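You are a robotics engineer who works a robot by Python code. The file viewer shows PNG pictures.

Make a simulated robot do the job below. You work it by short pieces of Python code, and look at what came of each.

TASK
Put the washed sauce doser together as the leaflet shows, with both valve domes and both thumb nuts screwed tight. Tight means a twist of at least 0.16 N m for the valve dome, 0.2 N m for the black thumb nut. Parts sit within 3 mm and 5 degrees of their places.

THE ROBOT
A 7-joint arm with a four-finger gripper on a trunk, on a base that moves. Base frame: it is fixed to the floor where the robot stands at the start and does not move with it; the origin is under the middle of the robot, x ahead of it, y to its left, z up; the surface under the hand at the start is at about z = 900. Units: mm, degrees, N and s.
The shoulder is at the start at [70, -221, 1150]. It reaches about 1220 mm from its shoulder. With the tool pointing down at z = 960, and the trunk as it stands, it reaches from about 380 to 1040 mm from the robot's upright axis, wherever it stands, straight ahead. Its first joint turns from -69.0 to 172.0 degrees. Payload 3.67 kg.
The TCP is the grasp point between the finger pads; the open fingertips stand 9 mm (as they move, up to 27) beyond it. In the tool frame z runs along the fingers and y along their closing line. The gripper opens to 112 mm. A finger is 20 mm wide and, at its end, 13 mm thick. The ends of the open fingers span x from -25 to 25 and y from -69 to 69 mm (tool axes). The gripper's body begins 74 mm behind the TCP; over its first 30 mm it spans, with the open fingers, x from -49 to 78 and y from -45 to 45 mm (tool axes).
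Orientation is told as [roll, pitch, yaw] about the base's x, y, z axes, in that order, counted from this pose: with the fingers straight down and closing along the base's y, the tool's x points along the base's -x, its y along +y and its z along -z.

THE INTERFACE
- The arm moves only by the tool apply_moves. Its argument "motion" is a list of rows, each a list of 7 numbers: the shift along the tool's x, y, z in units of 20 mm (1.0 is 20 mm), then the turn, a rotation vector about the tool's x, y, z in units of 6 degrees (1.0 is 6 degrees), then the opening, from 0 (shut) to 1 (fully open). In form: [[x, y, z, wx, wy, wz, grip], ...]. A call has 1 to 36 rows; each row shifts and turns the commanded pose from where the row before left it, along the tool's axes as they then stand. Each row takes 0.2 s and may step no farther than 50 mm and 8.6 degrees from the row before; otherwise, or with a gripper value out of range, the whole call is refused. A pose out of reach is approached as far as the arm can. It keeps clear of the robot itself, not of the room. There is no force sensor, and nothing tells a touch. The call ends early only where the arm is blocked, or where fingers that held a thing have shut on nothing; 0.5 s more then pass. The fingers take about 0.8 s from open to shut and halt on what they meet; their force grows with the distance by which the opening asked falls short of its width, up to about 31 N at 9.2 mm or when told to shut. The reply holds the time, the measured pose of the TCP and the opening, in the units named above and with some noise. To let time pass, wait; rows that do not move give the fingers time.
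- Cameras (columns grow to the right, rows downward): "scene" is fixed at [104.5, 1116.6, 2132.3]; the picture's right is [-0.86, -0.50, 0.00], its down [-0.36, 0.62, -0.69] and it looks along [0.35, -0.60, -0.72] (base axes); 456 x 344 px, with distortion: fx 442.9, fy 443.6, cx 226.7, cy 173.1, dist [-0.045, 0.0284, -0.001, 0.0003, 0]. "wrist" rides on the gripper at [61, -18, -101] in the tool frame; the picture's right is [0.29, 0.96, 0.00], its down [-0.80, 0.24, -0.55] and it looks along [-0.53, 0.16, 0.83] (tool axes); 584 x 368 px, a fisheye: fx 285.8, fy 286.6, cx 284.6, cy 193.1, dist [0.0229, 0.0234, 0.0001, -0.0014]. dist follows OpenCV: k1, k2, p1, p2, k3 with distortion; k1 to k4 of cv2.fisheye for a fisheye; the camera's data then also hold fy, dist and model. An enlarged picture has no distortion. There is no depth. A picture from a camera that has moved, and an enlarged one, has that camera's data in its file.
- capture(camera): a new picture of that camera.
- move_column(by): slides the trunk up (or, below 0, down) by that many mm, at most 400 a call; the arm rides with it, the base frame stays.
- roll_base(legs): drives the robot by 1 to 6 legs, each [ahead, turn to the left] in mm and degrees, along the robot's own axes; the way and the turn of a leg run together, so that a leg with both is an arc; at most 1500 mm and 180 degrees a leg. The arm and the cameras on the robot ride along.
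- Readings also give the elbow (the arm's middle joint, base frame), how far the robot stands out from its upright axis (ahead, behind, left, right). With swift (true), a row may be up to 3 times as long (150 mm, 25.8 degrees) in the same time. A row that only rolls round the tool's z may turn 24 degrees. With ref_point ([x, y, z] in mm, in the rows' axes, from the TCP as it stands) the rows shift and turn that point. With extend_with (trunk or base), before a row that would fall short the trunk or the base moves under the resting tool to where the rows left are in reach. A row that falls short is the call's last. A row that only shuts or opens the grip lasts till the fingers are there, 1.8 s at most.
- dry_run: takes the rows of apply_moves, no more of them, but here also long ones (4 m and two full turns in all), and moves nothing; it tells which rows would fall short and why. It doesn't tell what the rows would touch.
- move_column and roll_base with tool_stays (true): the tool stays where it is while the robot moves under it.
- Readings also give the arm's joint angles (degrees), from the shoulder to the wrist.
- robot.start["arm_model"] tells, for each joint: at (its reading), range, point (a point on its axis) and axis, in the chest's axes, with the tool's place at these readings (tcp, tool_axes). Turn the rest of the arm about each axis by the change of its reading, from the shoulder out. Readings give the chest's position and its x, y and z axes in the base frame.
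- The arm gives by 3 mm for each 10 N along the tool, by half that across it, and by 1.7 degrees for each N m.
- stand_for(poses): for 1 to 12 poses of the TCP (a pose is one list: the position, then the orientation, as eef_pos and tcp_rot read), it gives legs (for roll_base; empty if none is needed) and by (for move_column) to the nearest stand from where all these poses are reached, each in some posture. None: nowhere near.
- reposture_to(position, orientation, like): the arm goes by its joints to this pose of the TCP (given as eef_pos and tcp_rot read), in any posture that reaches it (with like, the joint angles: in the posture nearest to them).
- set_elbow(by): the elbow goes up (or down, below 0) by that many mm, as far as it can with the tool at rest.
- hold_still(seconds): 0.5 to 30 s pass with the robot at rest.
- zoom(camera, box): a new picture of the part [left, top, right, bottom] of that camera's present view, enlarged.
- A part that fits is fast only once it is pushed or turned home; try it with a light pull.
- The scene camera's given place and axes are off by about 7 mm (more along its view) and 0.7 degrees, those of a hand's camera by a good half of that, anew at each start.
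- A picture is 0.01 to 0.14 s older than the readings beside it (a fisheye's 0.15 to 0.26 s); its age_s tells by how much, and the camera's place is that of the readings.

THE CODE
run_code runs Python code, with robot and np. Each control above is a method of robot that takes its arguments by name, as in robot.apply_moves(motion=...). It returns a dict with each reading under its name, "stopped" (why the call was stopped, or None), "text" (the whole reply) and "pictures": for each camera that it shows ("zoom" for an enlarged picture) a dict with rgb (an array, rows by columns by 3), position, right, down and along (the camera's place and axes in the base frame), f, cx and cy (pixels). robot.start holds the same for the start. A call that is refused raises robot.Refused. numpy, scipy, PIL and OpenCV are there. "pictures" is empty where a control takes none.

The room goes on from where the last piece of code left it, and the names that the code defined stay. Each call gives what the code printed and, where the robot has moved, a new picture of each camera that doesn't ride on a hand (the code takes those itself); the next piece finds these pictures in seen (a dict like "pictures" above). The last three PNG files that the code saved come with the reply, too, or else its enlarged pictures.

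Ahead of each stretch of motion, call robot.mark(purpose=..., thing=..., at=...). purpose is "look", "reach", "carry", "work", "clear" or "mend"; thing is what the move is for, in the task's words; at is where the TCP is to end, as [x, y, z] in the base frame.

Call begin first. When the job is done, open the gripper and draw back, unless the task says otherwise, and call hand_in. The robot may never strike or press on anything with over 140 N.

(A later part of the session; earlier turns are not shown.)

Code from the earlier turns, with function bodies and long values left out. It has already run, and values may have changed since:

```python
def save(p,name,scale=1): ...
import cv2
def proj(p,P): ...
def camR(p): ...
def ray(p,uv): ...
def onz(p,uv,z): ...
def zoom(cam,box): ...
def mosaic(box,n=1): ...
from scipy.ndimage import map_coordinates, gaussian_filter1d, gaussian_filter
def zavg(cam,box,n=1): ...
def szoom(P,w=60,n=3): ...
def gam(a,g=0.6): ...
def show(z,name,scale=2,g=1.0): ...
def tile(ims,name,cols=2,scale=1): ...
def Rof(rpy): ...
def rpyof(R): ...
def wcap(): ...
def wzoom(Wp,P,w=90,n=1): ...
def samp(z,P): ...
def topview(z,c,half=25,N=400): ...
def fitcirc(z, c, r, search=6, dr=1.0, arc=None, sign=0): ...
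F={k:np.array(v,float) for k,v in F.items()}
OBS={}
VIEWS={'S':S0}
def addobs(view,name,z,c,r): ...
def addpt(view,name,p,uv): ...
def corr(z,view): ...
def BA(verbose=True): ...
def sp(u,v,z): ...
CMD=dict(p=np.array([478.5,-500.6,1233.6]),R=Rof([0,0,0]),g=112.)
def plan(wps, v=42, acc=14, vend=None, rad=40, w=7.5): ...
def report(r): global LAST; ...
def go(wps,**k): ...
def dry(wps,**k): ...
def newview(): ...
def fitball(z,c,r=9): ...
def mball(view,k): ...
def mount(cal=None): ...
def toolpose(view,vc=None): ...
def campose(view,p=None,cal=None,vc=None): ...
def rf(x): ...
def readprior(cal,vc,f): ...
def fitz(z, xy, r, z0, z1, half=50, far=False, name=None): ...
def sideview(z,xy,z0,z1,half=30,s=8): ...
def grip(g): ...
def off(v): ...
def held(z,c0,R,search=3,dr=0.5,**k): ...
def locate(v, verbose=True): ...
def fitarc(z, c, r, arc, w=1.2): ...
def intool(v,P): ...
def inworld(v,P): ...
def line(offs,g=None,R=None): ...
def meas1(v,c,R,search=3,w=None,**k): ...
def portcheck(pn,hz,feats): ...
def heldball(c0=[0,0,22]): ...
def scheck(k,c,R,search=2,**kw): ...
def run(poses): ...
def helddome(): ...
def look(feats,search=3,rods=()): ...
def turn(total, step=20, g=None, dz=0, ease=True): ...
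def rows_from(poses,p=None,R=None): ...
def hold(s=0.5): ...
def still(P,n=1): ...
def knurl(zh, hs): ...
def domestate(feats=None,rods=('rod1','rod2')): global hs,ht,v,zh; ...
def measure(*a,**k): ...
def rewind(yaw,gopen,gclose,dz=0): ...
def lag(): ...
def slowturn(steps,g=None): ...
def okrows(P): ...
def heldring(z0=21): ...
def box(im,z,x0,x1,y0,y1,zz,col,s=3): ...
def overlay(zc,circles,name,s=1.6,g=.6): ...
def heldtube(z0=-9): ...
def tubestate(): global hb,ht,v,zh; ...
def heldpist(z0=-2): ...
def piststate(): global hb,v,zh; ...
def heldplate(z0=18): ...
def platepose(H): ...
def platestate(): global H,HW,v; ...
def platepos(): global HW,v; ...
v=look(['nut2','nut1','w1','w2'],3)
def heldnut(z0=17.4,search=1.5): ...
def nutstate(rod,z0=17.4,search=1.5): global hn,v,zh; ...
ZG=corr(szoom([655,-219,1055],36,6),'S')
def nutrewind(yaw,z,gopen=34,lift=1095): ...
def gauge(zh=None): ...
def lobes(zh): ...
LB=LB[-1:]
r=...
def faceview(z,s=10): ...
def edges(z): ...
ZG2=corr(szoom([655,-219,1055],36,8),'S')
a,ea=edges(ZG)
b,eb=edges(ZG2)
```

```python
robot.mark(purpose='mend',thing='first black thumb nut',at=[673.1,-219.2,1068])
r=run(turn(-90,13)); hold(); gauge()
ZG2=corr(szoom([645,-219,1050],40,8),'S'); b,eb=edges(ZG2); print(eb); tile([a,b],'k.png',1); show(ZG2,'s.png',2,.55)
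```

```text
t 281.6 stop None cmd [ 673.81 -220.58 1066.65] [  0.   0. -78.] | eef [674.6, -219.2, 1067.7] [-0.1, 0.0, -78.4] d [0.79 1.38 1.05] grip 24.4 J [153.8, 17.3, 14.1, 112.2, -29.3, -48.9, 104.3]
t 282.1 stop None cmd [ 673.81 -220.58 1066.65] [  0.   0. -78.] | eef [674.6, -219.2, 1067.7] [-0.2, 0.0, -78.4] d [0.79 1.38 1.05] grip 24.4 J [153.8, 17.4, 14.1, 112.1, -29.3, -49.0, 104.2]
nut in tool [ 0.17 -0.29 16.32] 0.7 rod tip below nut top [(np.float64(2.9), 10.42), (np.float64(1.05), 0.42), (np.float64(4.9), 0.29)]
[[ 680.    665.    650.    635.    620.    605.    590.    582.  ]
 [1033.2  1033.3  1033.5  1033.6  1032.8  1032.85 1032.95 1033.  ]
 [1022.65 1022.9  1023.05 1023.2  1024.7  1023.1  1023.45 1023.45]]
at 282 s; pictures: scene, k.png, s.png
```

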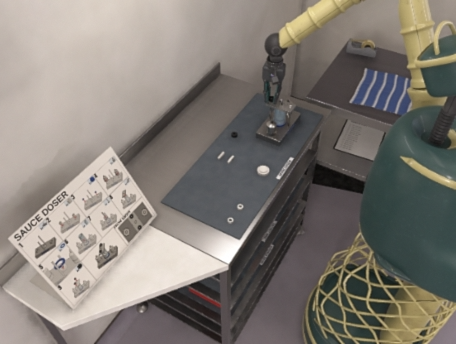

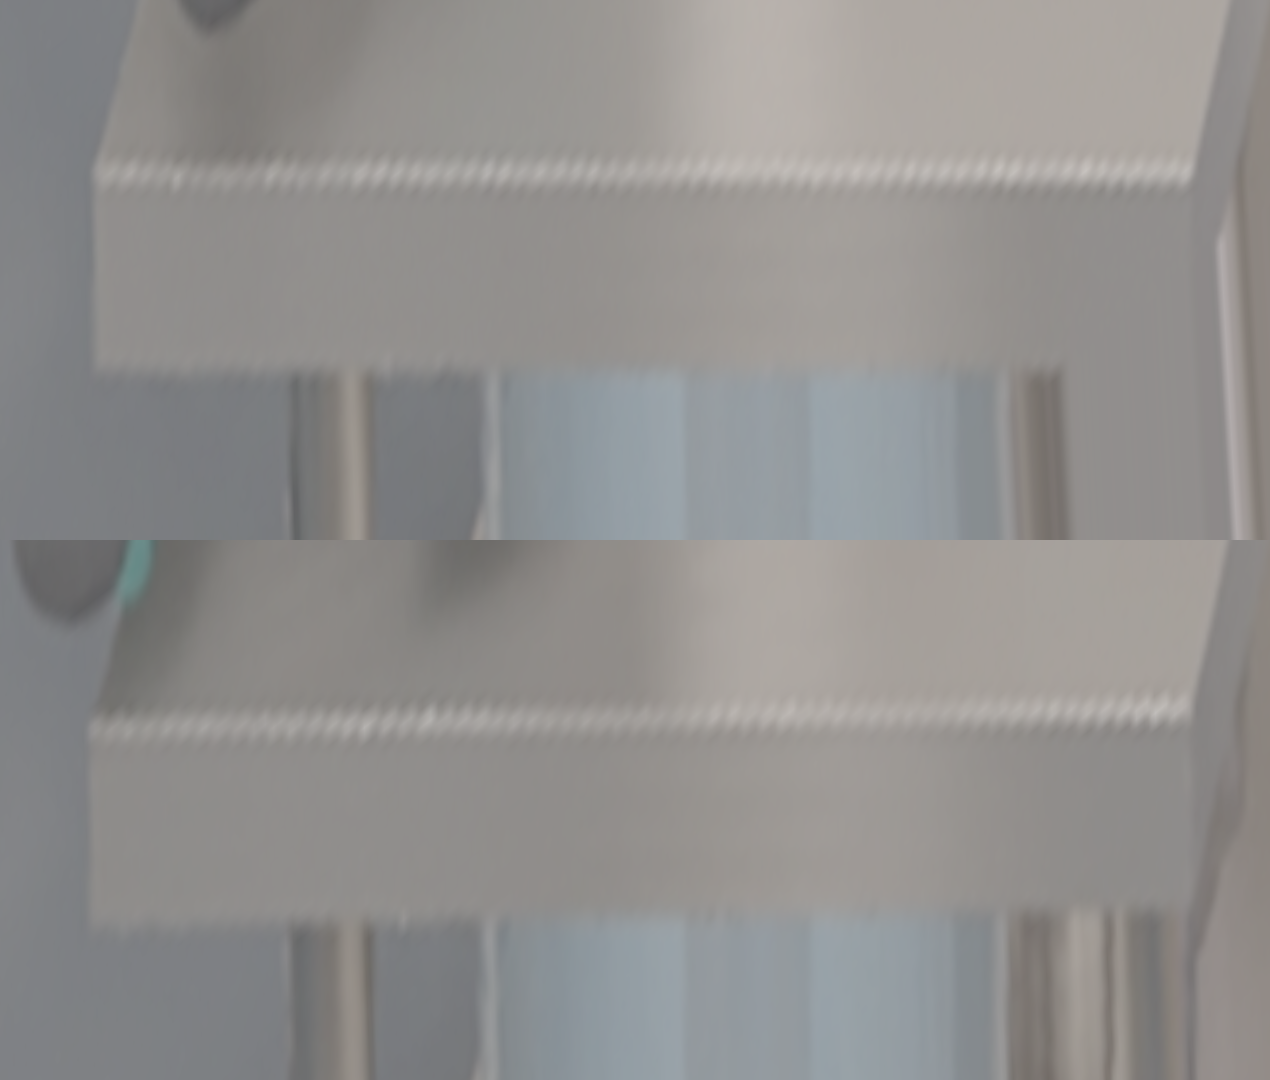

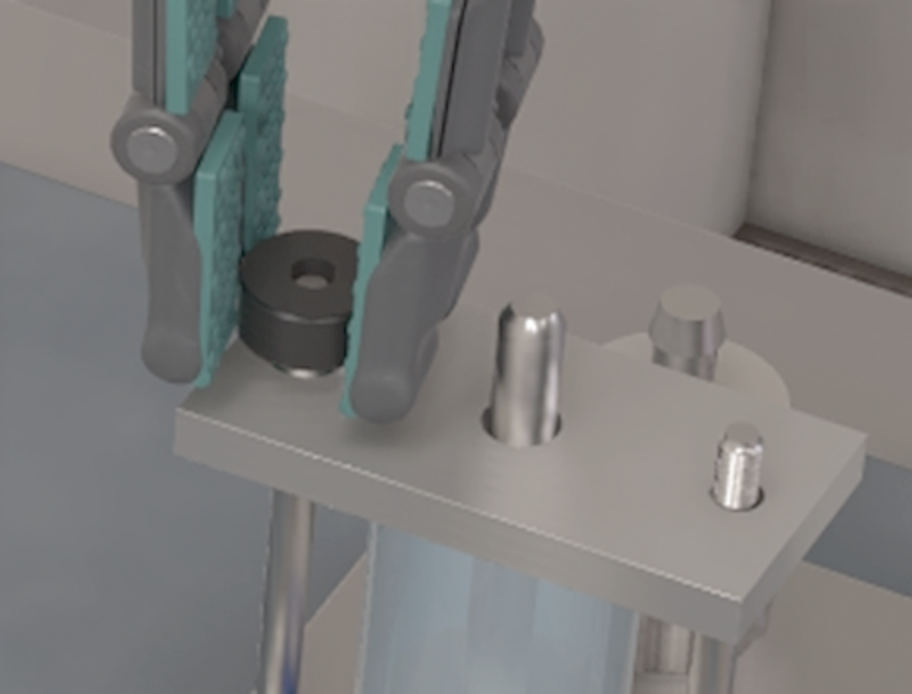

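```python
robot.mark(purpose='clear',thing='first black thumb nut',at=[673.1,-219.2,1100])
r=run(line([[0,0,0]],34))
tgt=np.r_[F['nut1'][:2]+[.5,-1.3],940.5]
robot.mark(purpose='reach',thing='second black thumb nut',at=tgt.tolist())
p=CMD['p']; P=[(p+[0,0,10],CMD['R'],34),(p+[0,0,26],CMD['R'],34)]
sv=dict(CMD); CMD['p']=P[-1][0]; P+=plan([([690,-195,1112],-55,40),(np.r_[tgt[:2],1060],20,42),(tgt,55,42)],acc=20,vend=6,rad=25,w=8.4); CMD.update(sv)
print(len(P),okrows(P)); r=run(P); hold()
def heldnut(z0=17,search=4):
    zh=zavg('wrist',[232,100,337,205],5); show(zh,'c.png',1.5,0.5); a=held(zh,[0,0,z0],4.339,search,.25); print('nut',a[:2]); return a[0],zh
hn,zh=heldnut()
```

```text
t 283.4 stop None cmd [ 673.81 -220.58 1066.65] [  0.   0. -78.] | eef [673.7, -218.8, 1066.5] [-0.2, 0.1, -78.4] d [-0.11  1.78 -0.15] grip 34.3 J [153.7, 17.5, 14.1, 112.0, -29.2, -49.0, 104.1]
22 (True, 'every row is in reach')
t 288.4 stop None cmd [766.3  -79.24 940.5 ] [ 0.  0. 55.] | eef [768.1, -77.9, 941.6] [0.1, 0.0, 54.5] d [1.8  1.34 1.1 ] grip 41.7 J [123.3, 22.6, 44.2, 97.9, -59.0, -58.8, -0.7]
t 288.9 stop None cmd [766.3  -79.24 940.5 ] [ 0.  0. 55.] | eef [768.3, -78.3, 941.3] [0.0, 0.0, 54.5] d [2.   0.94 0.8 ] grip 41.7 J [123.3, 22.6, 44.2, 97.9, -59.0, -58.8, -0.7]
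nut (array([ 0.11,  0.72, 17.68]), np.float64(0.9555555555555556))
at 289 s; pictures: scene, c.png
```

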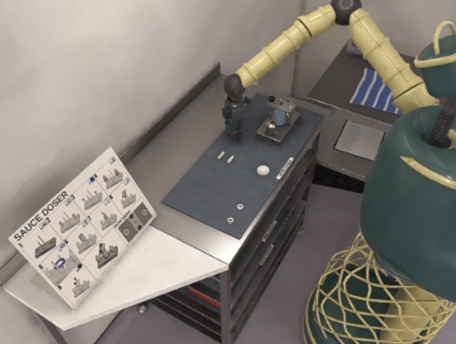

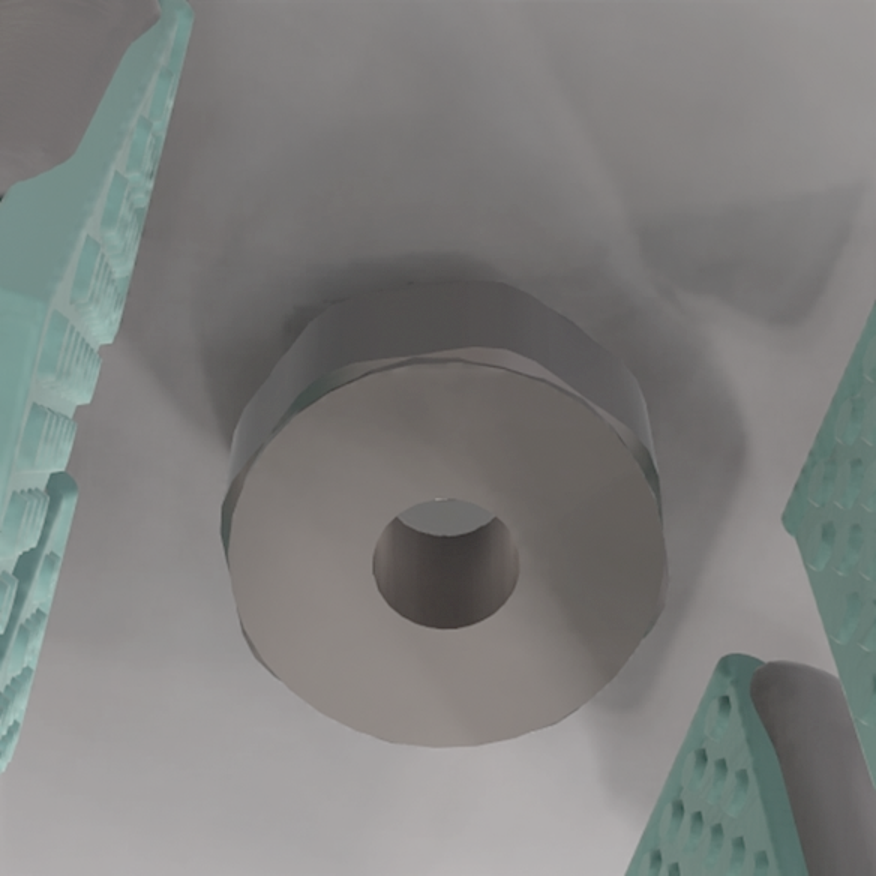

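```python
d=CMD['R']@np.r_[(hn[:2]+[0,.25])*.8,.5]
r=run(line([d],32)+line([d],0))
robot.mark(purpose='carry',thing='second black thumb nut',at=[589.2,-219.3,1073])
xy=F['rod2'][:2]+[.6,-1.0]; p=CMD['p']; wp=[([p[0],p[1],1020],80,None),([650,-150,1112],150,None),(np.r_[xy,1114],188,None),(np.r_[xy,1086],195,None)]
PL=plan(wp,acc=12,vend=5,rad=22,w=8.4); print(len(PL),okrows(PL))
r=run(PL); hold()
NF=['dA','dB','w1','w2','stand','nutP']; F['nutP']=np.r_[F['rod1'][:2],1047.74+2.9,4.339]
def nutstate(rod='rod2'):
    global v,hn,zh
    v=look(NF,3); hn,zh=heldnut(17.3,2); w=inworld(v,hn+[0,0,17]); print('nut bottom',w,rod,F[rod]); return w
w=nutstate(); show(VIEWS[v],'a.png')
```

```text
t 289.9 stop None cmd [765.61 -78.86 940.  ] [ 0.  0. 55.] | eef [767.3, -77.2, 942.4] [0.1, -0.1, 54.5] d [1.69 1.66 2.4 ] grip 24.9 J [123.2, 22.6, 44.2, 97.9, -59.0, -58.7, -0.7]
22 (True, 'every row is in reach')
t 294.6 stop None cmd [ 589.75 -220.26 1086.  ] [   0.    0. -165.] | eef [590.2, -216.8, 1088.2] [-0.1, -0.1, -165.4] d [0.45 3.46 2.2 ] grip 24.4 J [129.9, 54.0, 62.7, 122.8, -67.6, -83.5, -132.6]
t 295.1 stop None cmd [ 589.75 -220.26 1086.  ] [   0.    0. -165.] | eef [590.2, -216.6, 1088.4] [-0.1, -0.1, -165.5] d [0.45 3.66 2.4 ] grip 24.4 J [129.9, 54.0, 62.7, 122.8, -67.6, -83.5, -132.6]
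  dA [ 631.93 -140.09 1009.05] 5.51 0.98 [0.74 1.21]  | dB [ 631.79 -296.58 1009.02] 5.52 0.76 [0.72 0.67]  | nutP [ 674.14 -218.54 1050.64] 4.09 0.64 [1.04 0.65] 
W65 offset [-0.46  2.43  1.6   0.06  0.13 -0.34] sd [0.11 0.13 0.18 0.06 0.07 0.04] cost 14.0 readings [ 0.34  3.57  2.36  0.13  0.13 -0.41]
nut (array([ 0.43, -0.22, 16.77]), np.float64(0.8333333333333334))
nut bottom [ 589.59 -217.48 1053.83] rod2 [ 589.15 -219.26 1047.74    3.  ]
at 295 s; pictures: scene, b.png, c.png, a.png
```

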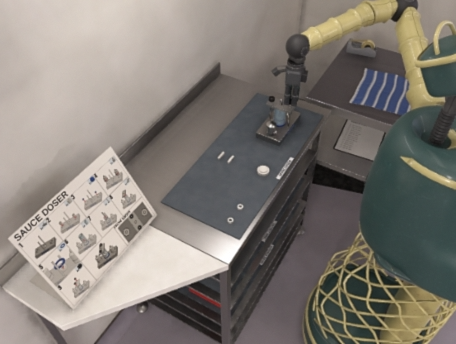

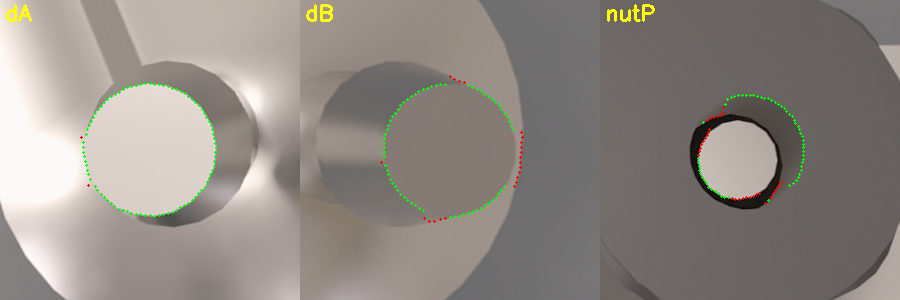

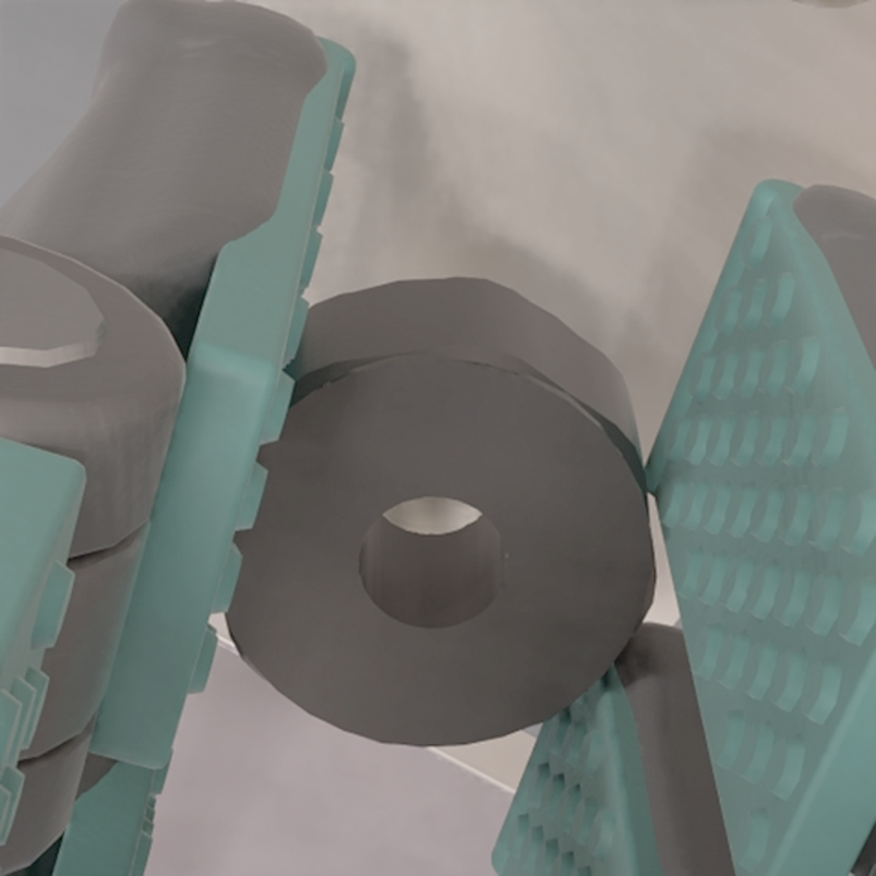

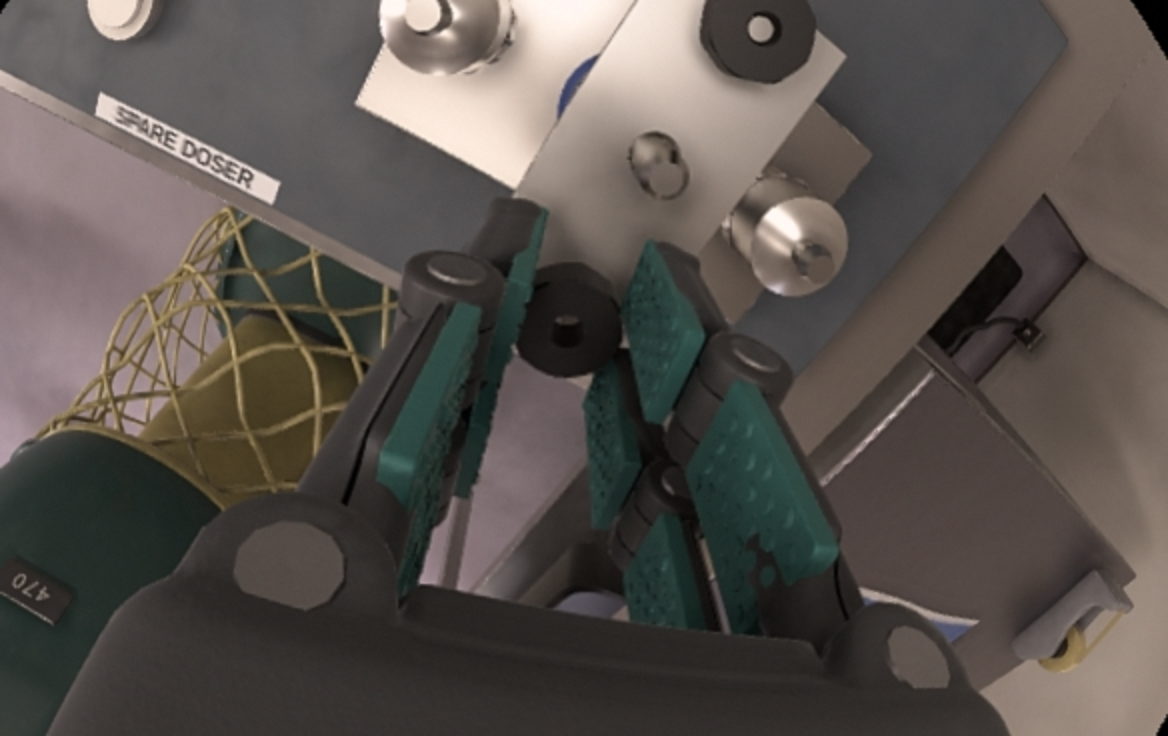

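```python
NF=['dA','dB','w1','w2','stand']; OBS.pop((v,'nutP')); locate(v); measure(v,['rod1'],.8,.1,'r.png',minq=.75); locate(v)
def nutstate(rod='rod2'):
    global v,hn,zh
    v=look(NF,3,rods=['rod1']); hn,zh=heldnut(17.3,2); w=inworld(v,hn+[0,0,17]); print('nut bottom',w,rod,F[rod]); return w
w=inworld(v,hn+[0,0,17]); print(w, meas1(v,F['ptopP'],4.0,2)[:3])
d=F['rod2'][:3]+[0,0,1.0]-w
r=run(line([d*[.6,.6,.35],d*[1,1,.8],d])); hold(); w=nutstate()
d=np.r_[F['rod2'][:2],1038.75-2]-w; print(d)
if np.hypot(*d[:2])<1.2:
    r=run(line([[d[0]*.8,d[1]*.8,d[2]*k] for k in (.07,.18,.32,.48,.66,.84,1)])); hold(); w=nutstate(); gauge(zh)
```

```text
W65 offset [-0.41  2.35  1.67  0.09  0.14 -0.35] sd [0.12 0.16 0.2  0.07 0.07 0.05] cost 7.7 readings [ 0.34  3.57  2.36  0.13  0.13 -0.41]
  rod1 [ 673.12 -219.17 1047.74] 3.02 1.0 [0.02 0.03] 
W65 offset [-0.42  2.33  1.67  0.09  0.14 -0.35] sd [0.1  0.12 0.17 0.06 0.07 0.04] cost 7.8 readings [ 0.34  3.57  2.36  0.13  0.13 -0.41]
[ 589.62 -217.55 1053.89] (array([ 630.47, -218.74, 1060.  ]), array([ 630.43, -218.84, 1059.62]), np.float64(0.8777777777777778))
t 296.1 stop None cmd [ 589.28 -221.96 1080.85] [   0.    0. -165.] | eef [589.1, -219.1, 1081.6] [-0.1, -0.1, -165.4] d [-0.18  2.86  0.75] grip 24.4 J [129.0, 54.6, 63.2, 123.1, -68.4, -83.6, -132.5]
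t 296.6 stop None cmd [ 589.28 -221.96 1080.85] [   0.    0. -165.] | eef [589.1, -219.2, 1081.7] [-0.1, -0.1, -165.5] d [-0.18  2.76  0.85] grip 24.4 J [129.0, 54.6, 63.2, 123.1, -68.4, -83.6, -132.5]
  dB [ 631.31 -296.41 1009.02] 5.5 0.71 [0.24 0.84] 
  rod1 [ 673.31 -219.11 1047.74] 3.02 1.0 [0.21 0.09] 
W66 offset [-0.41  1.75  0.89  0.09  0.07 -0.42] sd [0.11 0.15 0.3  0.07 0.07 0.06] cost 5.3 readings [-0.11  2.67  0.91  0.14  0.08 -0.5 ]
nut (array([ 0.46, -0.22, 16.73]), np.float64(0.8222222222222222))
nut bottom [ 589.23 -219.82 1048.01] rod2 [ 589.15 -219.26 1047.74    3.  ]
[ -0.08   0.56 -11.26]
t 298.2 stop None cmd [ 589.22 -221.51 1069.59] [   0.    0. -165.] | eef [588.6, -219.1, 1071.4] [-0.1, 0.0, -165.4] d [-0.62  2.41  1.81] grip 24.7 J [128.5, 54.6, 62.6, 123.5, -69.2, -82.7, -132.2]
t 298.7 stop None cmd [ 589.22 -221.51 1069.59] [   0.    0. -165.] | eef [588.6, -219.1, 1071.4] [-0.2, 0.0, -165.4] d [-0.62  2.41  1.81] grip 24.7 J [128.5, 54.6, 62.6, 123.5, -69.1, -82.7, -132.3]
  dB [ 631.58 -296.82 1009.02] 5.49 0.81 [0.51 0.43] 
  rod1 [ 672.99 -219.26 1047.74] 3.01 1.0 [-0.12 -0.07] 
W67 offset [-0.5   1.83  2.62  0.19  0.09 -0.39] sd [0.11 0.14 0.29 0.07 0.07 0.06] cost 4.6 readings [-0.12  2.11  2.44  0.23  0.09 -0.43]
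nut (array([ 0.7 , -0.36, 16.38]), np.float64(0.9444444444444444))
nut bottom [ 589.26 -219.04 1038.84] rod2 [ 589.15 -219.26 1047.74    3.  ]
nut in tool [ 0.68 -0.35 16.43] 0.94 rod tip below nut top [(np.float64(7.9), 5.44), (np.float64(9.55), 1.21), (np.float64(1.3), 0.17)]
at 299 s; pictures: scene, b.png, r.png, c.png
```

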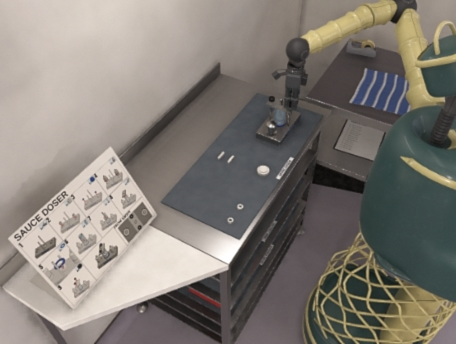

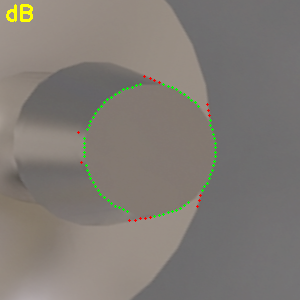

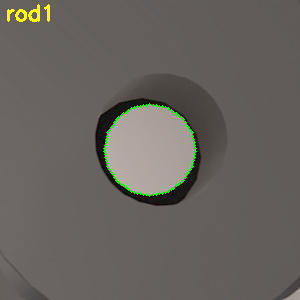

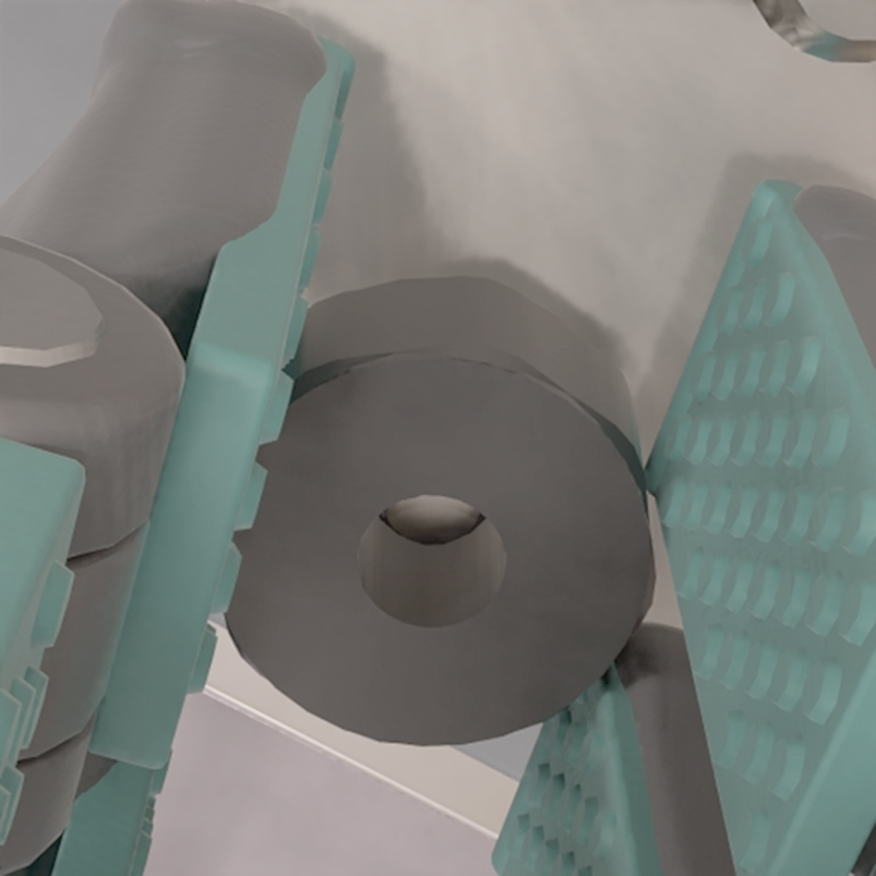

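```python
robot.mark(purpose='work',thing='second black thumb nut',at=[589.2,-219.3,1067.5])
scheck('piston top',F['ptopP'],4.0,1.5); LB=[lobes(zh)]
r=run(turn(300,14,dz=-.6)); print('lag',lag()); LB.append(lobes(gauge())); scheck('piston top',F['ptopP'],4.0,1.5)
tile(LB,'k.png',1); show(szoom([625,-219,1050],40,6),'s.png',2,.55)
```

```text
piston top [ 630.34 -217.91 1060.  ] 3.88 0.58
t 303.7 stop None cmd [ 589.22 -221.51 1068.99] [   0.    0. -105.] | eef [589.7, -218.9, 1072.2] [0.0, 0.2, -105.5] d [0.48 2.61 3.21] grip 24.4 J [157.4, 30.3, 21.7, 123.6, -45.6, -53.3, 148.2]
lag -0.5000000000000853
nut in tool [ 0.66 -0.3  16.49] 0.86 rod tip below nut top [(np.float64(6.8), 2.8), (np.float64(9.25), 1.91), (np.float64(7.65), 0.58)]
piston top [ 630.26 -217.89 1060.  ] 3.87 0.59
at 304 s; pictures: scene, k.png, s.png
```

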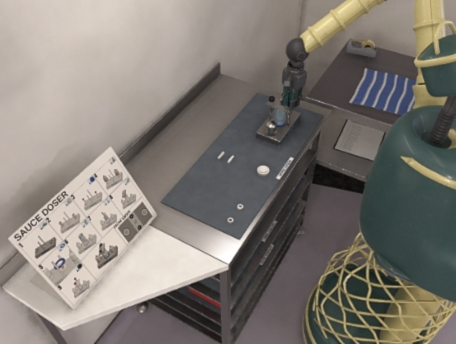

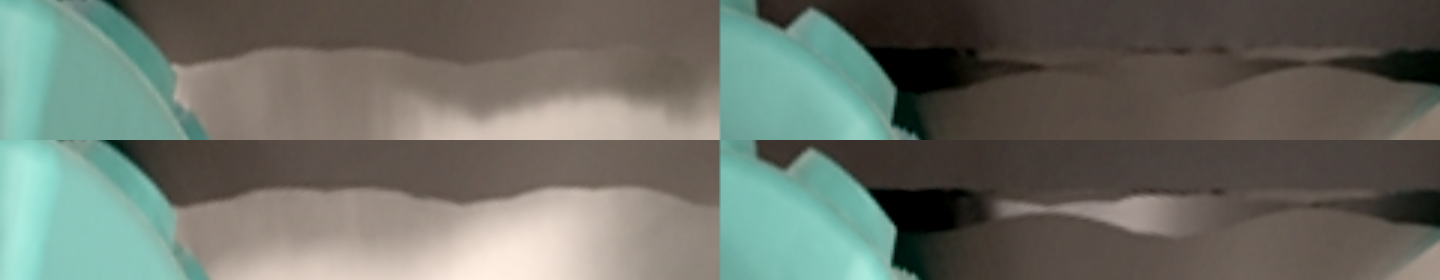

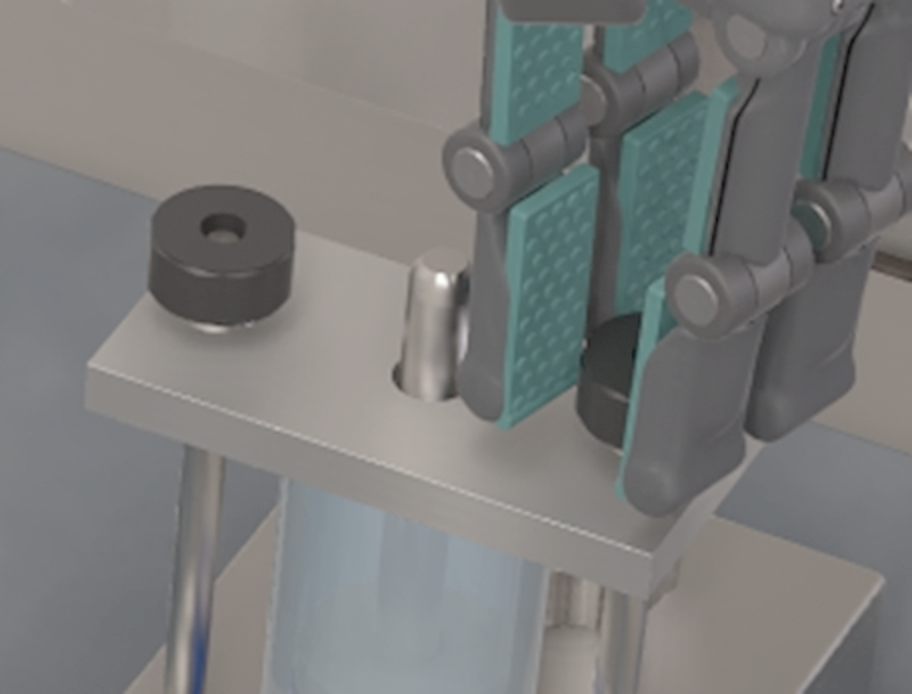

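```python
for k in range(3):
    nutrewind(195,1070.3-1.04*k); gauge()
    r=run(turn(300,17,dz=-1.05)); print('lag',lag()); zh=gauge()
    if r['stopped'] or lag()>.2: break
show(zh,'c.png',1.2,.5)
```

```text
t 308.6 stop None cmd [ 589.22 -221.51 1070.3 ] [   0.    0. -165.] | eef [587.9, -218.4, 1071.7] [0.0, 0.0, -165.2] d [-1.32  3.11  1.4 ] grip 24.7 J [126.7, 55.0, 64.7, 123.7, -70.1, -84.0, -131.7]
nut in tool [ 1.17 -0.27 16.17] 0.89 rod tip below nut top [(np.float64(6.85), 4.96), (np.float64(8.75), 3.37), (np.float64(7.6), 1.55)]
t 313.3 stop None cmd [ 589.22 -221.51 1069.25] [   0.    0. -105.] | eef [590.0, -218.9, 1069.1] [0.3, 0.0, -105.4] d [ 0.78  2.61 -0.15] grip 24.7 J [155.3, 34.1, 25.5, 123.8, -50.2, -56.6, 152.1]
lag -0.39999999999997726
nut in tool [ 1.09 -0.28 16.  ] 0.91 rod tip below nut top [(np.float64(5.75), 2.14), (np.float64(7.65), 1.95), (np.float64(6.6), 1.89)]
t 318.2 stop None cmd [ 589.22 -221.51 1069.26] [   0.    0. -165.] | eef [589.1, -218.3, 1070.8] [0.0, -0.2, -165.7] d [-0.12  3.21  1.54] grip 24.3 J [125.2, 55.2, 66.5, 123.4, -70.3, -84.9, -131.1]
nut in tool [-0.01 -0.27 18.08] 0.87 rod tip below nut top [(np.float64(6.5), 3.66), (np.float64(5.7), 1.61), (np.float64(9.0), 1.28)]
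t 322.4 stop None cmd [ 589.22 -221.51 1068.21] [   0.    0. -105.] | eef [589.8, -218.0, 1071.5] [0.0, 0.2, -105.9] d [0.58 3.51 3.29] grip 24.3 J [152.9, 37.8, 29.6, 123.5, -53.5, -60.3, 155.7]
lag -0.8999999999999773
nut in tool [ 0.06 -0.27 18.04] 0.89 rod tip below nut top [(np.float64(5.2), 2.57), (np.float64(6.45), 1.38), (np.float64(4.25), 0.28)]
t 327.7 stop None cmd [ 589.22 -221.51 1068.22] [   0.    0. -165.] | eef [590.4, -219.0, 1069.8] [0.0, -0.2, -165.6] d [1.18 2.51 1.58] grip 24.9 J [123.0, 55.7, 68.9, 123.4, -71.2, -86.0, -130.6]
nut in tool [-0.62 -0.22 17.61] 0.84 rod tip below nut top [(np.float64(4.85), 4.11), (np.float64(6.45), 1.46), (np.float64(4.05), 0.14)]
t 331.9 stop None cmd [ 589.22 -221.51 1067.17] [   0.    0. -105.] | eef [589.1, -218.0, 1068.6] [0.1, 0.3, -105.5] d [-0.12  3.51  1.43] grip 24.4 J [150.0, 41.4, 33.8, 123.7, -57.0, -63.5, 158.3]
lag -0.4999999999999716
nut in tool [-0.4  -0.25 17.38] 0.83 rod tip below nut top [(np.float64(3.7), 5.95), (np.float64(5.45), 0.69), (np.float64(1.7), 0.29)]
at 332 s; pictures: scene, c.png
```

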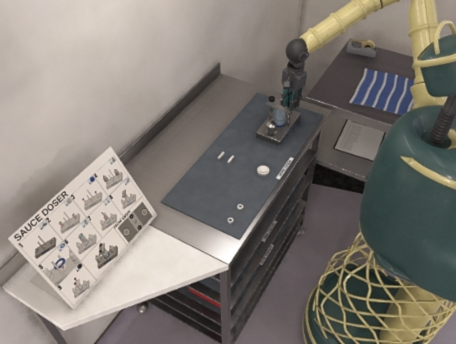

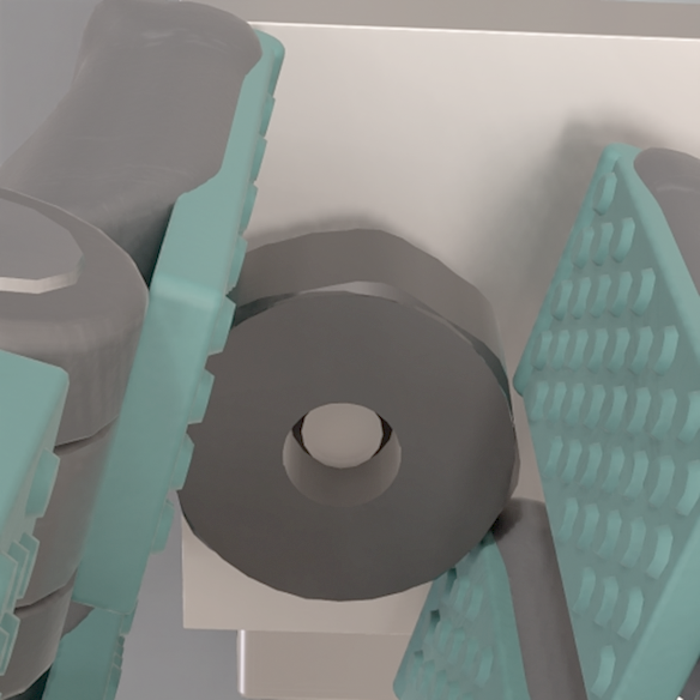

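```python
nutrewind(185,1066.5); LB=[lobes(gauge())]
r=run(turn(222,17,dz=-.8)); print('lag',lag()); LB.append(lobes(gauge()))
for k in range(4):
    r=run(slowturn([4.5,5,4,2,.5])); print('lag',lag()); LB.append(lobes(gauge()))
    if lag()>0.0: break
tile(LB,'k.png',1); ZG2=corr(szoom([630,-219,1045],40,8),'S'); b,eb=edges(ZG2); print(eb); show(ZG2,'s.png',2,.55)
```

```text
t 337.4 stop None cmd [ 589.22 -221.51 1066.5 ] [   0.    0. -175.] | eef [589.0, -217.7, 1066.8] [0.0, -0.1, -175.5] d [-0.22  3.81  0.3 ] grip 24.7 J [122.2, 55.9, 69.6, 123.5, -71.4, -86.3, -120.8]
nut in tool [-0.15 -0.22 15.68] 0.81 rod tip below nut top [(np.float64(3.75), 11.01), (np.float64(5.6), 0.83), (np.float64(3.0), 0.22)]
t 340.9 stop None cmd [ 589.22 -221.51 1065.7 ] [  0.   0. -37.] | eef [589.9, -218.8, 1066.2] [0.2, 0.0, -37.6] d [0.68 2.71 0.5 ] grip 24.7 J [139.8, 49.6, 47.6, 123.8, -64.7, -73.5, 96.5]
lag -0.5999999999999659
nut in tool [-0.19 -0.18 15.79] 0.72 rod tip below nut top [(np.float64(2.9), 13.32), (np.float64(4.65), 0.49), (np.float64(1.25), 0.1)]
t 342.1 stop None cmd [ 589.22 -221.51 1065.7 ] [  0.   0. -53.] | eef [589.9, -218.8, 1066.2] [0.3, 0.0, -53.5] d [0.68 2.71 0.5 ] grip 24.7 J [141.4, 48.6, 45.6, 123.8, -63.9, -72.1, 111.8]
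lag -0.4999999999999716
nut in tool [-0.08 -0.21 15.6 ] 0.68 rod tip below nut top [(np.float64(2.9), 12.55), (np.float64(4.6), 0.42), (np.float64(1.15), 0.13)]
t 343.3 stop None cmd [ 589.22 -221.51 1065.7 ] [  0.   0. -69.] | eef [590.0, -218.7, 1066.2] [0.2, 0.2, -69.3] d [0.78 2.81 0.5 ] grip 24.7 J [142.9, 47.4, 43.5, 123.7, -62.9, -70.7, 126.7]
lag -0.2999999999999545
nut in tool [-0.09 -0.26 15.59] 0.78 rod tip below nut top [(np.float64(2.85), 11.27), (np.float64(1.05), 0.48), (np.float64(4.65), 0.31)]
t 344.5 stop None cmd [ 589.22 -221.51 1065.7 ] [  0.   0. -85.] | eef [590.1, -218.7, 1066.2] [0.1, 0.2, -85.2] d [0.88 2.81 0.5 ] grip 24.7 J [144.6, 46.3, 41.3, 123.7, -61.7, -69.2, 141.6]
lag -0.19999999999998863
nut in tool [-0.13 -0.3  15.61] 0.79 rod tip below nut top [(np.float64(2.8), 8.69), (np.float64(1.0), 0.46), (np.float64(2.05), 0.4)]
t 345.7 stop None cmd [ 589.22 -221.51 1065.7 ] [   0.    0. -101.] | eef [590.1, -218.8, 1066.2] [0.1, 0.2, -100.9] d [0.88 2.71 0.5 ] grip 24.4 J [146.1, 44.9, 39.1, 123.8, -60.6, -67.5, 156.6]
lag 0.10000000000002274
nut in tool [ 0.03 -0.34 15.59] 0.77 rod tip below nut top [(np.float64(2.8), 8.3), (np.float64(1.2), 0.44), (np.float64(4.6), 0.21)]
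[[ 680.    665.    650.    635.    620.    605.    590.    582.  ]
 [1032.45 1032.4  1032.45 1032.45 1032.55 1033.45 1033.5  1033.45]
 [1022.85 1022.9  1022.9  1023.05 1024.55 1025.95 1023.05 1023.  ]]
at 346 s; pictures: scene, k.png, s.png
```

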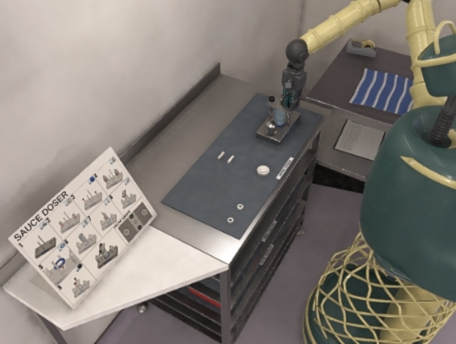

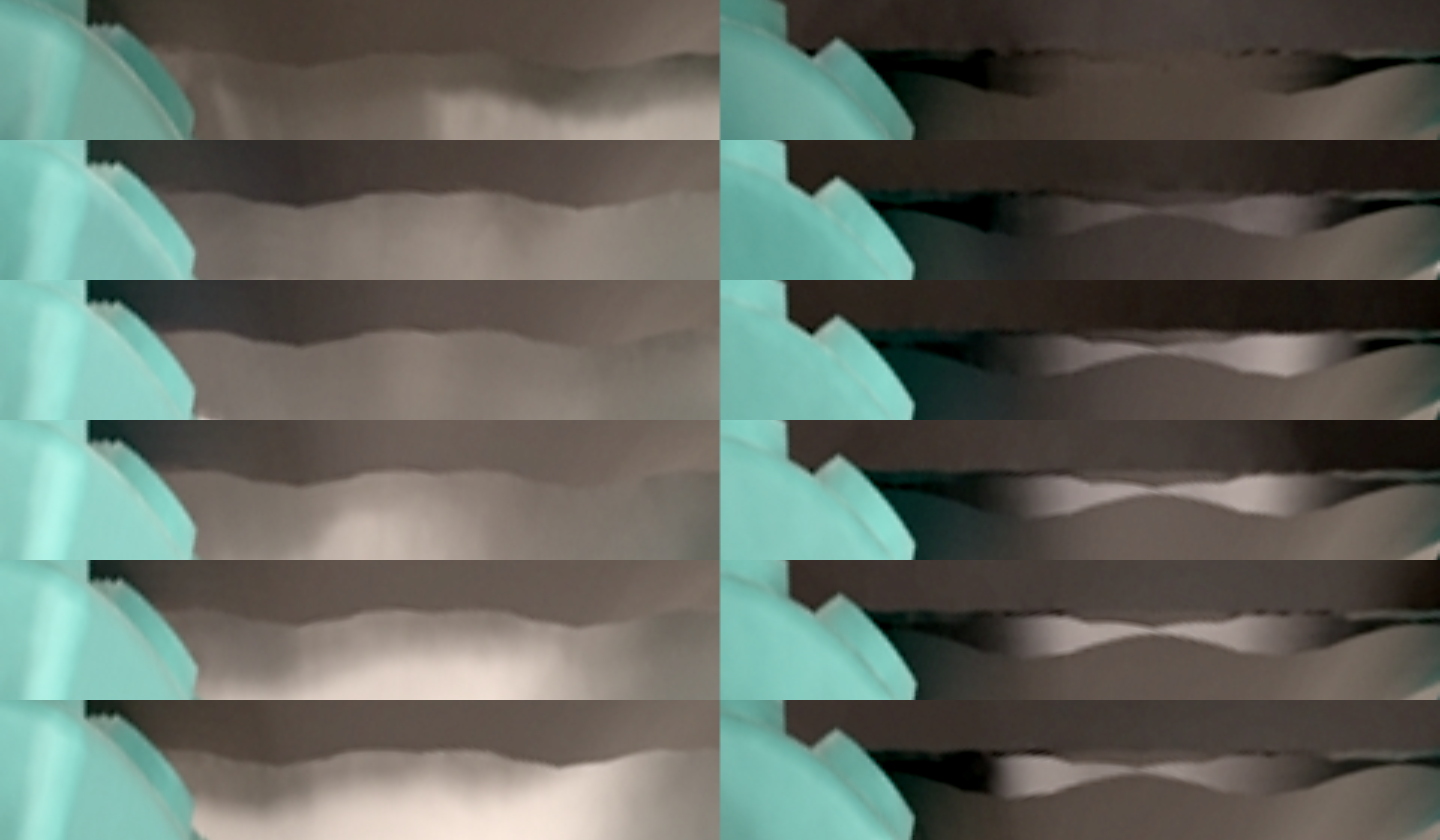

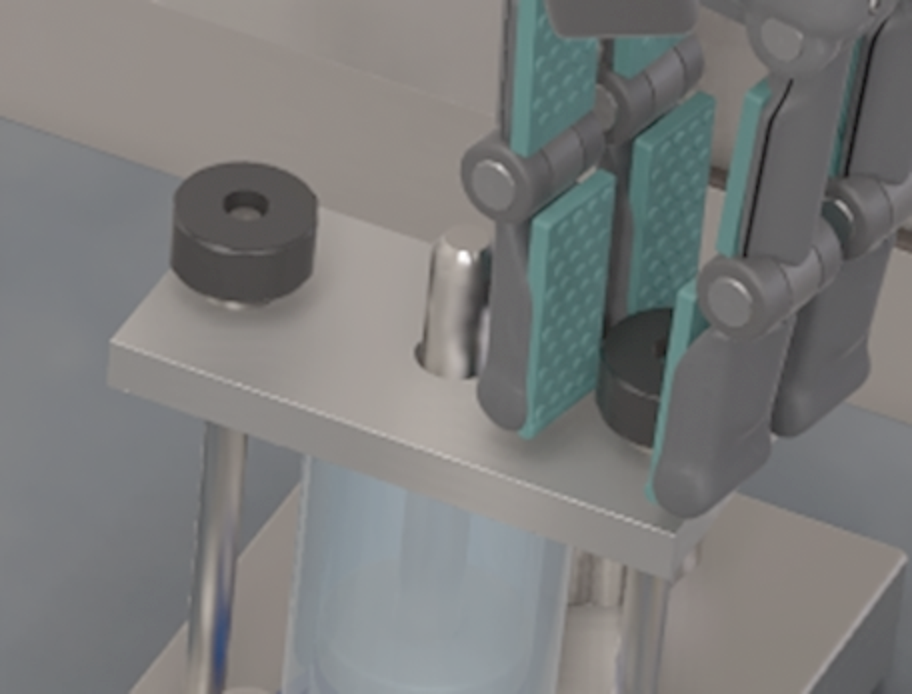

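```python
r=run(slowturn([3,3,1.5,.5])); l1=lag(); LB=LB[-1:]+[lobes(gauge())]
robot.mark(purpose='clear',thing='second black thumb nut',at=[589.2,-219.3,1096])
r=run(line([[0,0,0]],32)); print('lag held',l1,'free',lag(),'twist',(l1-lag())/1.7)
tgt=np.array([673.8,-220.6,1066.0])
robot.mark(purpose='reach',thing='first black thumb nut',at=tgt.tolist())
p=CMD['p']; wp=[([p[0],p[1],1099],-100,34),([tgt[0],tgt[1],1099],4,36),(tgt,12,36)]
PL=plan(wp,acc=14,vend=8,rad=8,w=8.4); print([(np.round(q[0]).tolist(),round(rpyof(q[1])[2])) for q in PL]); tile(LB,'k.png',1)
```

```text
t 346.7 stop None cmd [ 589.22 -221.51 1065.7 ] [   0.    0. -109.] | eef [590.1, -218.9, 1066.2] [-0.1, 0.2, -108.5] d [0.88 2.61 0.5 ] grip 24.2 J [147.0, 44.3, 37.8, 123.7, -59.8, -66.6, 163.4]
nut in tool [ 0.18 -0.27 15.47] 0.73 rod tip below nut top [(np.float64(2.8), 8.67), (np.float64(1.7), 0.23), (np.float64(4.45), 0.19)]
t 347.3 stop None cmd [ 589.22 -221.51 1065.7 ] [   0.    0. -109.] | eef [590.1, -219.8, 1067.8] [0.2, 0.1, -109.7] d [0.88 1.71 2.1 ] grip 32.2 J [147.3, 44.0, 37.5, 123.7, -60.0, -66.6, 164.5]
lag held 0.5000000000000284 free -0.6999999999999886 twist 0.7058823529411865
[([589.0, -222.0, 1076.0], -106), ([590.0, -222.0, 1094.0], -101), ([595.0, -221.0, 1099.0], -93), ([602.0, -221.0, 1099.0], -85), ([608.0, -221.0, 1099.0], -76), ([615.0, -221.0, 1099.0], -68), ([622.0, -221.0, 1099.0], -60), ([628.0, -221.0, 1099.0], -52), ([635.0, -221.0, 1099.0], -44), ([642.0, -221.0, 1099.0], -36), ([648.0, -221.0, 1099.0], -28), ([655.0, -221.0, 1099.0], -19), ([661.0, -221.0, 1099.0], -11), ([668.0, -221.0, 1099.0], -4), ([672.0, -221.0, 1096.0], 3), ([674.0, -221.0, 1085.0], 7), ([674.0, -221.0, 1072.0], 10), ([674.0, -221.0, 1066.0], 12)]
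at 347 s; pictures: scene, k.png
```

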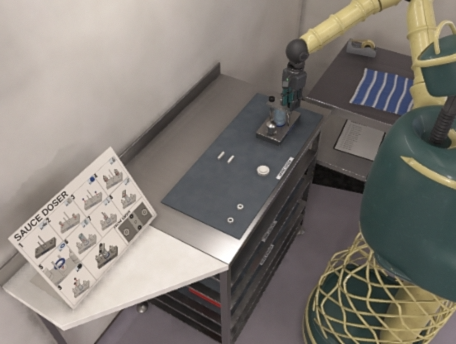

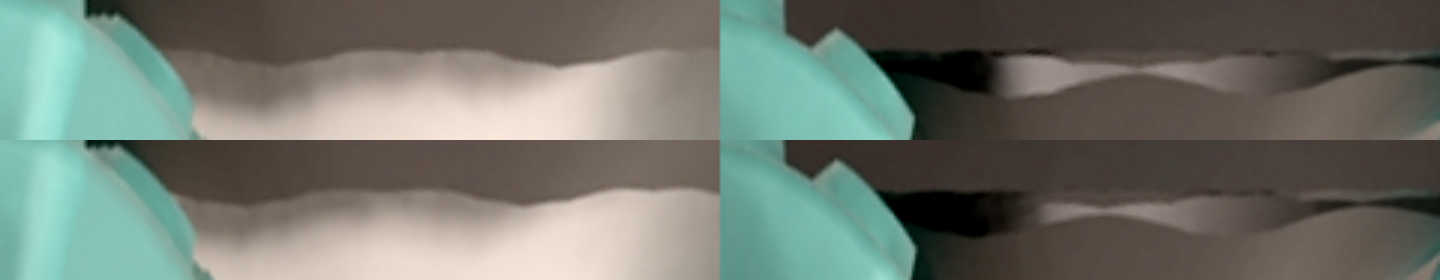

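```python
wp=[([p[0],p[1],1099],-103,33),([tgt[0],tgt[1],1099],-78,34),(tgt,-73,34)]
PL=plan(wp,acc=10,vend=6,rad=8,w=8.4,v=24); print([(np.round(q[0]).tolist(),round(rpyof(q[1])[2])) for q in PL])
r=run(PL+[(PL[-1][0],PL[-1][1],0)]); l0=lag(); LB=[lobes(gauge())]
robot.mark(purpose='work',thing='first black thumb nut',at=[673.1,-219.2,1067])
for k in range(3):
    r=run(slowturn([3,4,3,1.5,.5])); print('lag',lag(),'at grip',l0); LB.append(lobes(gauge()))
    if lag()>.4 and k>0: break
tile(LB,'k.png',1)
```

```text
[([589.0, -222.0, 1075.0], -107), ([589.0, -222.0, 1093.0], -104), ([607.0, -221.0, 1099.0], -98), ([629.0, -221.0, 1099.0], -91), ([650.0, -221.0, 1099.0], -85), ([671.0, -221.0, 1097.0], -79), ([674.0, -221.0, 1082.0], -75), ([674.0, -221.0, 1071.0], -74), ([674.0, -221.0, 1066.0], -73)]
t 349.9 stop None cmd [ 673.8 -220.6 1066. ] [  0.   0. -73.] | eef [674.3, -219.5, 1067.9] [-0.2, 0.1, -73.6] d [0.5 1.1 1.9] grip 25.0 J [137.4, 42.8, 44.9, 112.0, -61.3, -71.5, 124.4]
nut in tool [ 1.05 -0.38 17.25] 0.67 rod tip below nut top [(np.float64(2.9), 11.05), (np.float64(1.05), 0.4), (np.float64(4.75), 0.32)]
t 351.1 stop None cmd [ 673.8 -220.6 1066. ] [  0.   0. -85.] | eef [674.1, -219.3, 1067.9] [-0.1, -0.1, -85.0] d [0.3 1.3 1.9] grip 25.0 J [138.4, 42.0, 43.5, 112.0, -60.4, -70.6, 135.3]
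lag 0.0 at grip -0.5999999999999943
nut in tool [ 0.85 -0.34 17.24] 0.76 rod tip below nut top [(np.float64(2.9), 9.34), (np.float64(0.95), 0.45), (np.float64(4.75), 0.23)]
t 352.3 stop None cmd [ 673.8 -220.6 1066. ] [  0.   0. -97.] | eef [674.0, -219.3, 1067.9] [-0.2, -0.1, -96.9] d [0.2 1.3 1.9] grip 25.0 J [139.6, 41.0, 41.6, 112.0, -59.2, -69.3, 146.4]
lag 0.0999999999999659 at grip -0.5999999999999943
nut in tool [ 0.76 -0.33 17.32] 0.76 rod tip below nut top [(np.float64(2.85), 8.22), (np.float64(1.0), 0.45), (np.float64(2.1), 0.27)]
t 353.5 stop None cmd [ 673.8 -220.6 1066. ] [   0.    0. -109.] | eef [673.5, -217.3, 1067.7] [-0.2, -0.1, -109.0] d [-0.3  3.3  1.7] grip 24.6 J [141.1, 39.7, 39.5, 111.9, -57.6, -67.8, 157.4]
lag -5.684341886080802e-14 at grip -0.5999999999999943
nut in tool [ 0.13 -0.27 17.2 ] 0.74 rod tip below nut top [(np.float64(2.85), 9.01), (np.float64(2.05), 0.24), (np.float64(4.65), 0.2)]
at 353 s; pictures: scene, k.png
```

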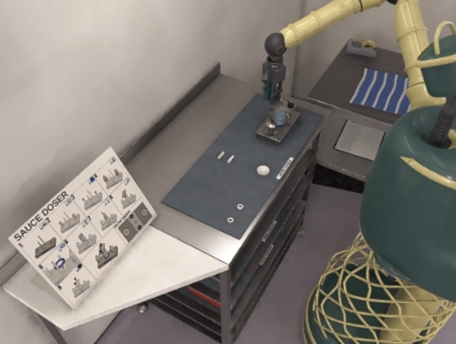

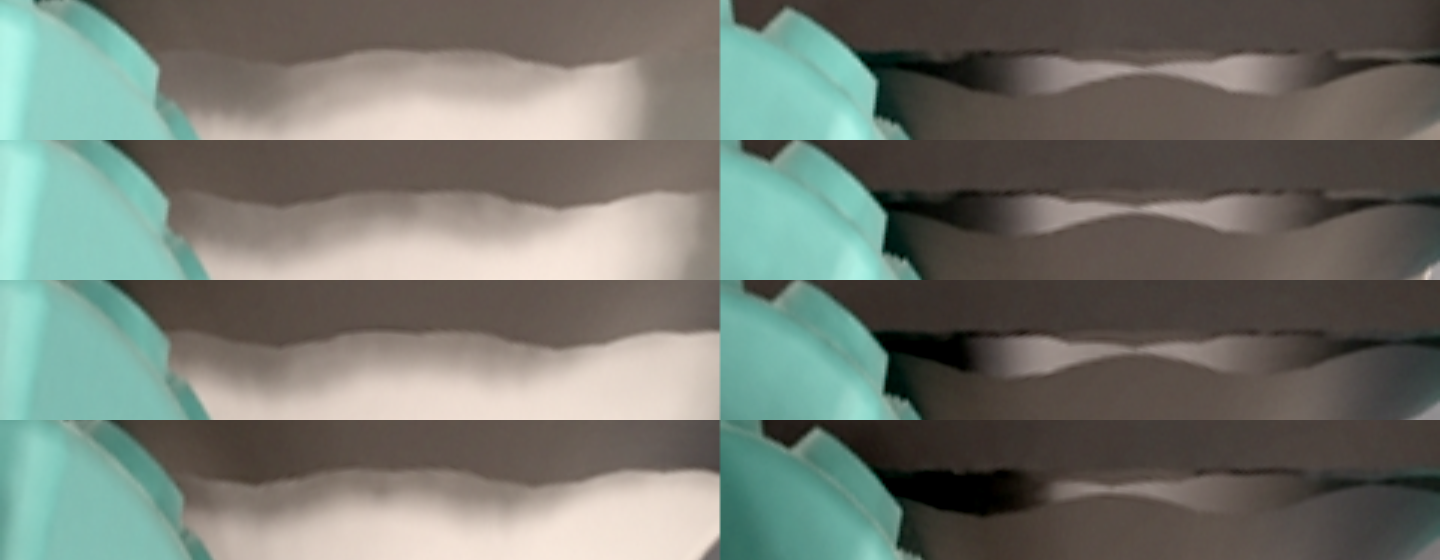

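```python
import inspect
print(CMD)
z=szoom([631,-219,1020],70,4); show(z,'s.png',2,.6)
```

```text
{'p': array([ 673.8, -220.6, 1066. ]), 'R': array([[ 0.33,  0.95,  0.  ],
       [ 0.95, -0.33,  0.  ],
       [ 0.  ,  0.  , -1.  ]]), 'g': 0, 'rpy': array([   0.,    0., -109.])}
at 353 s; pictures: s.png
```

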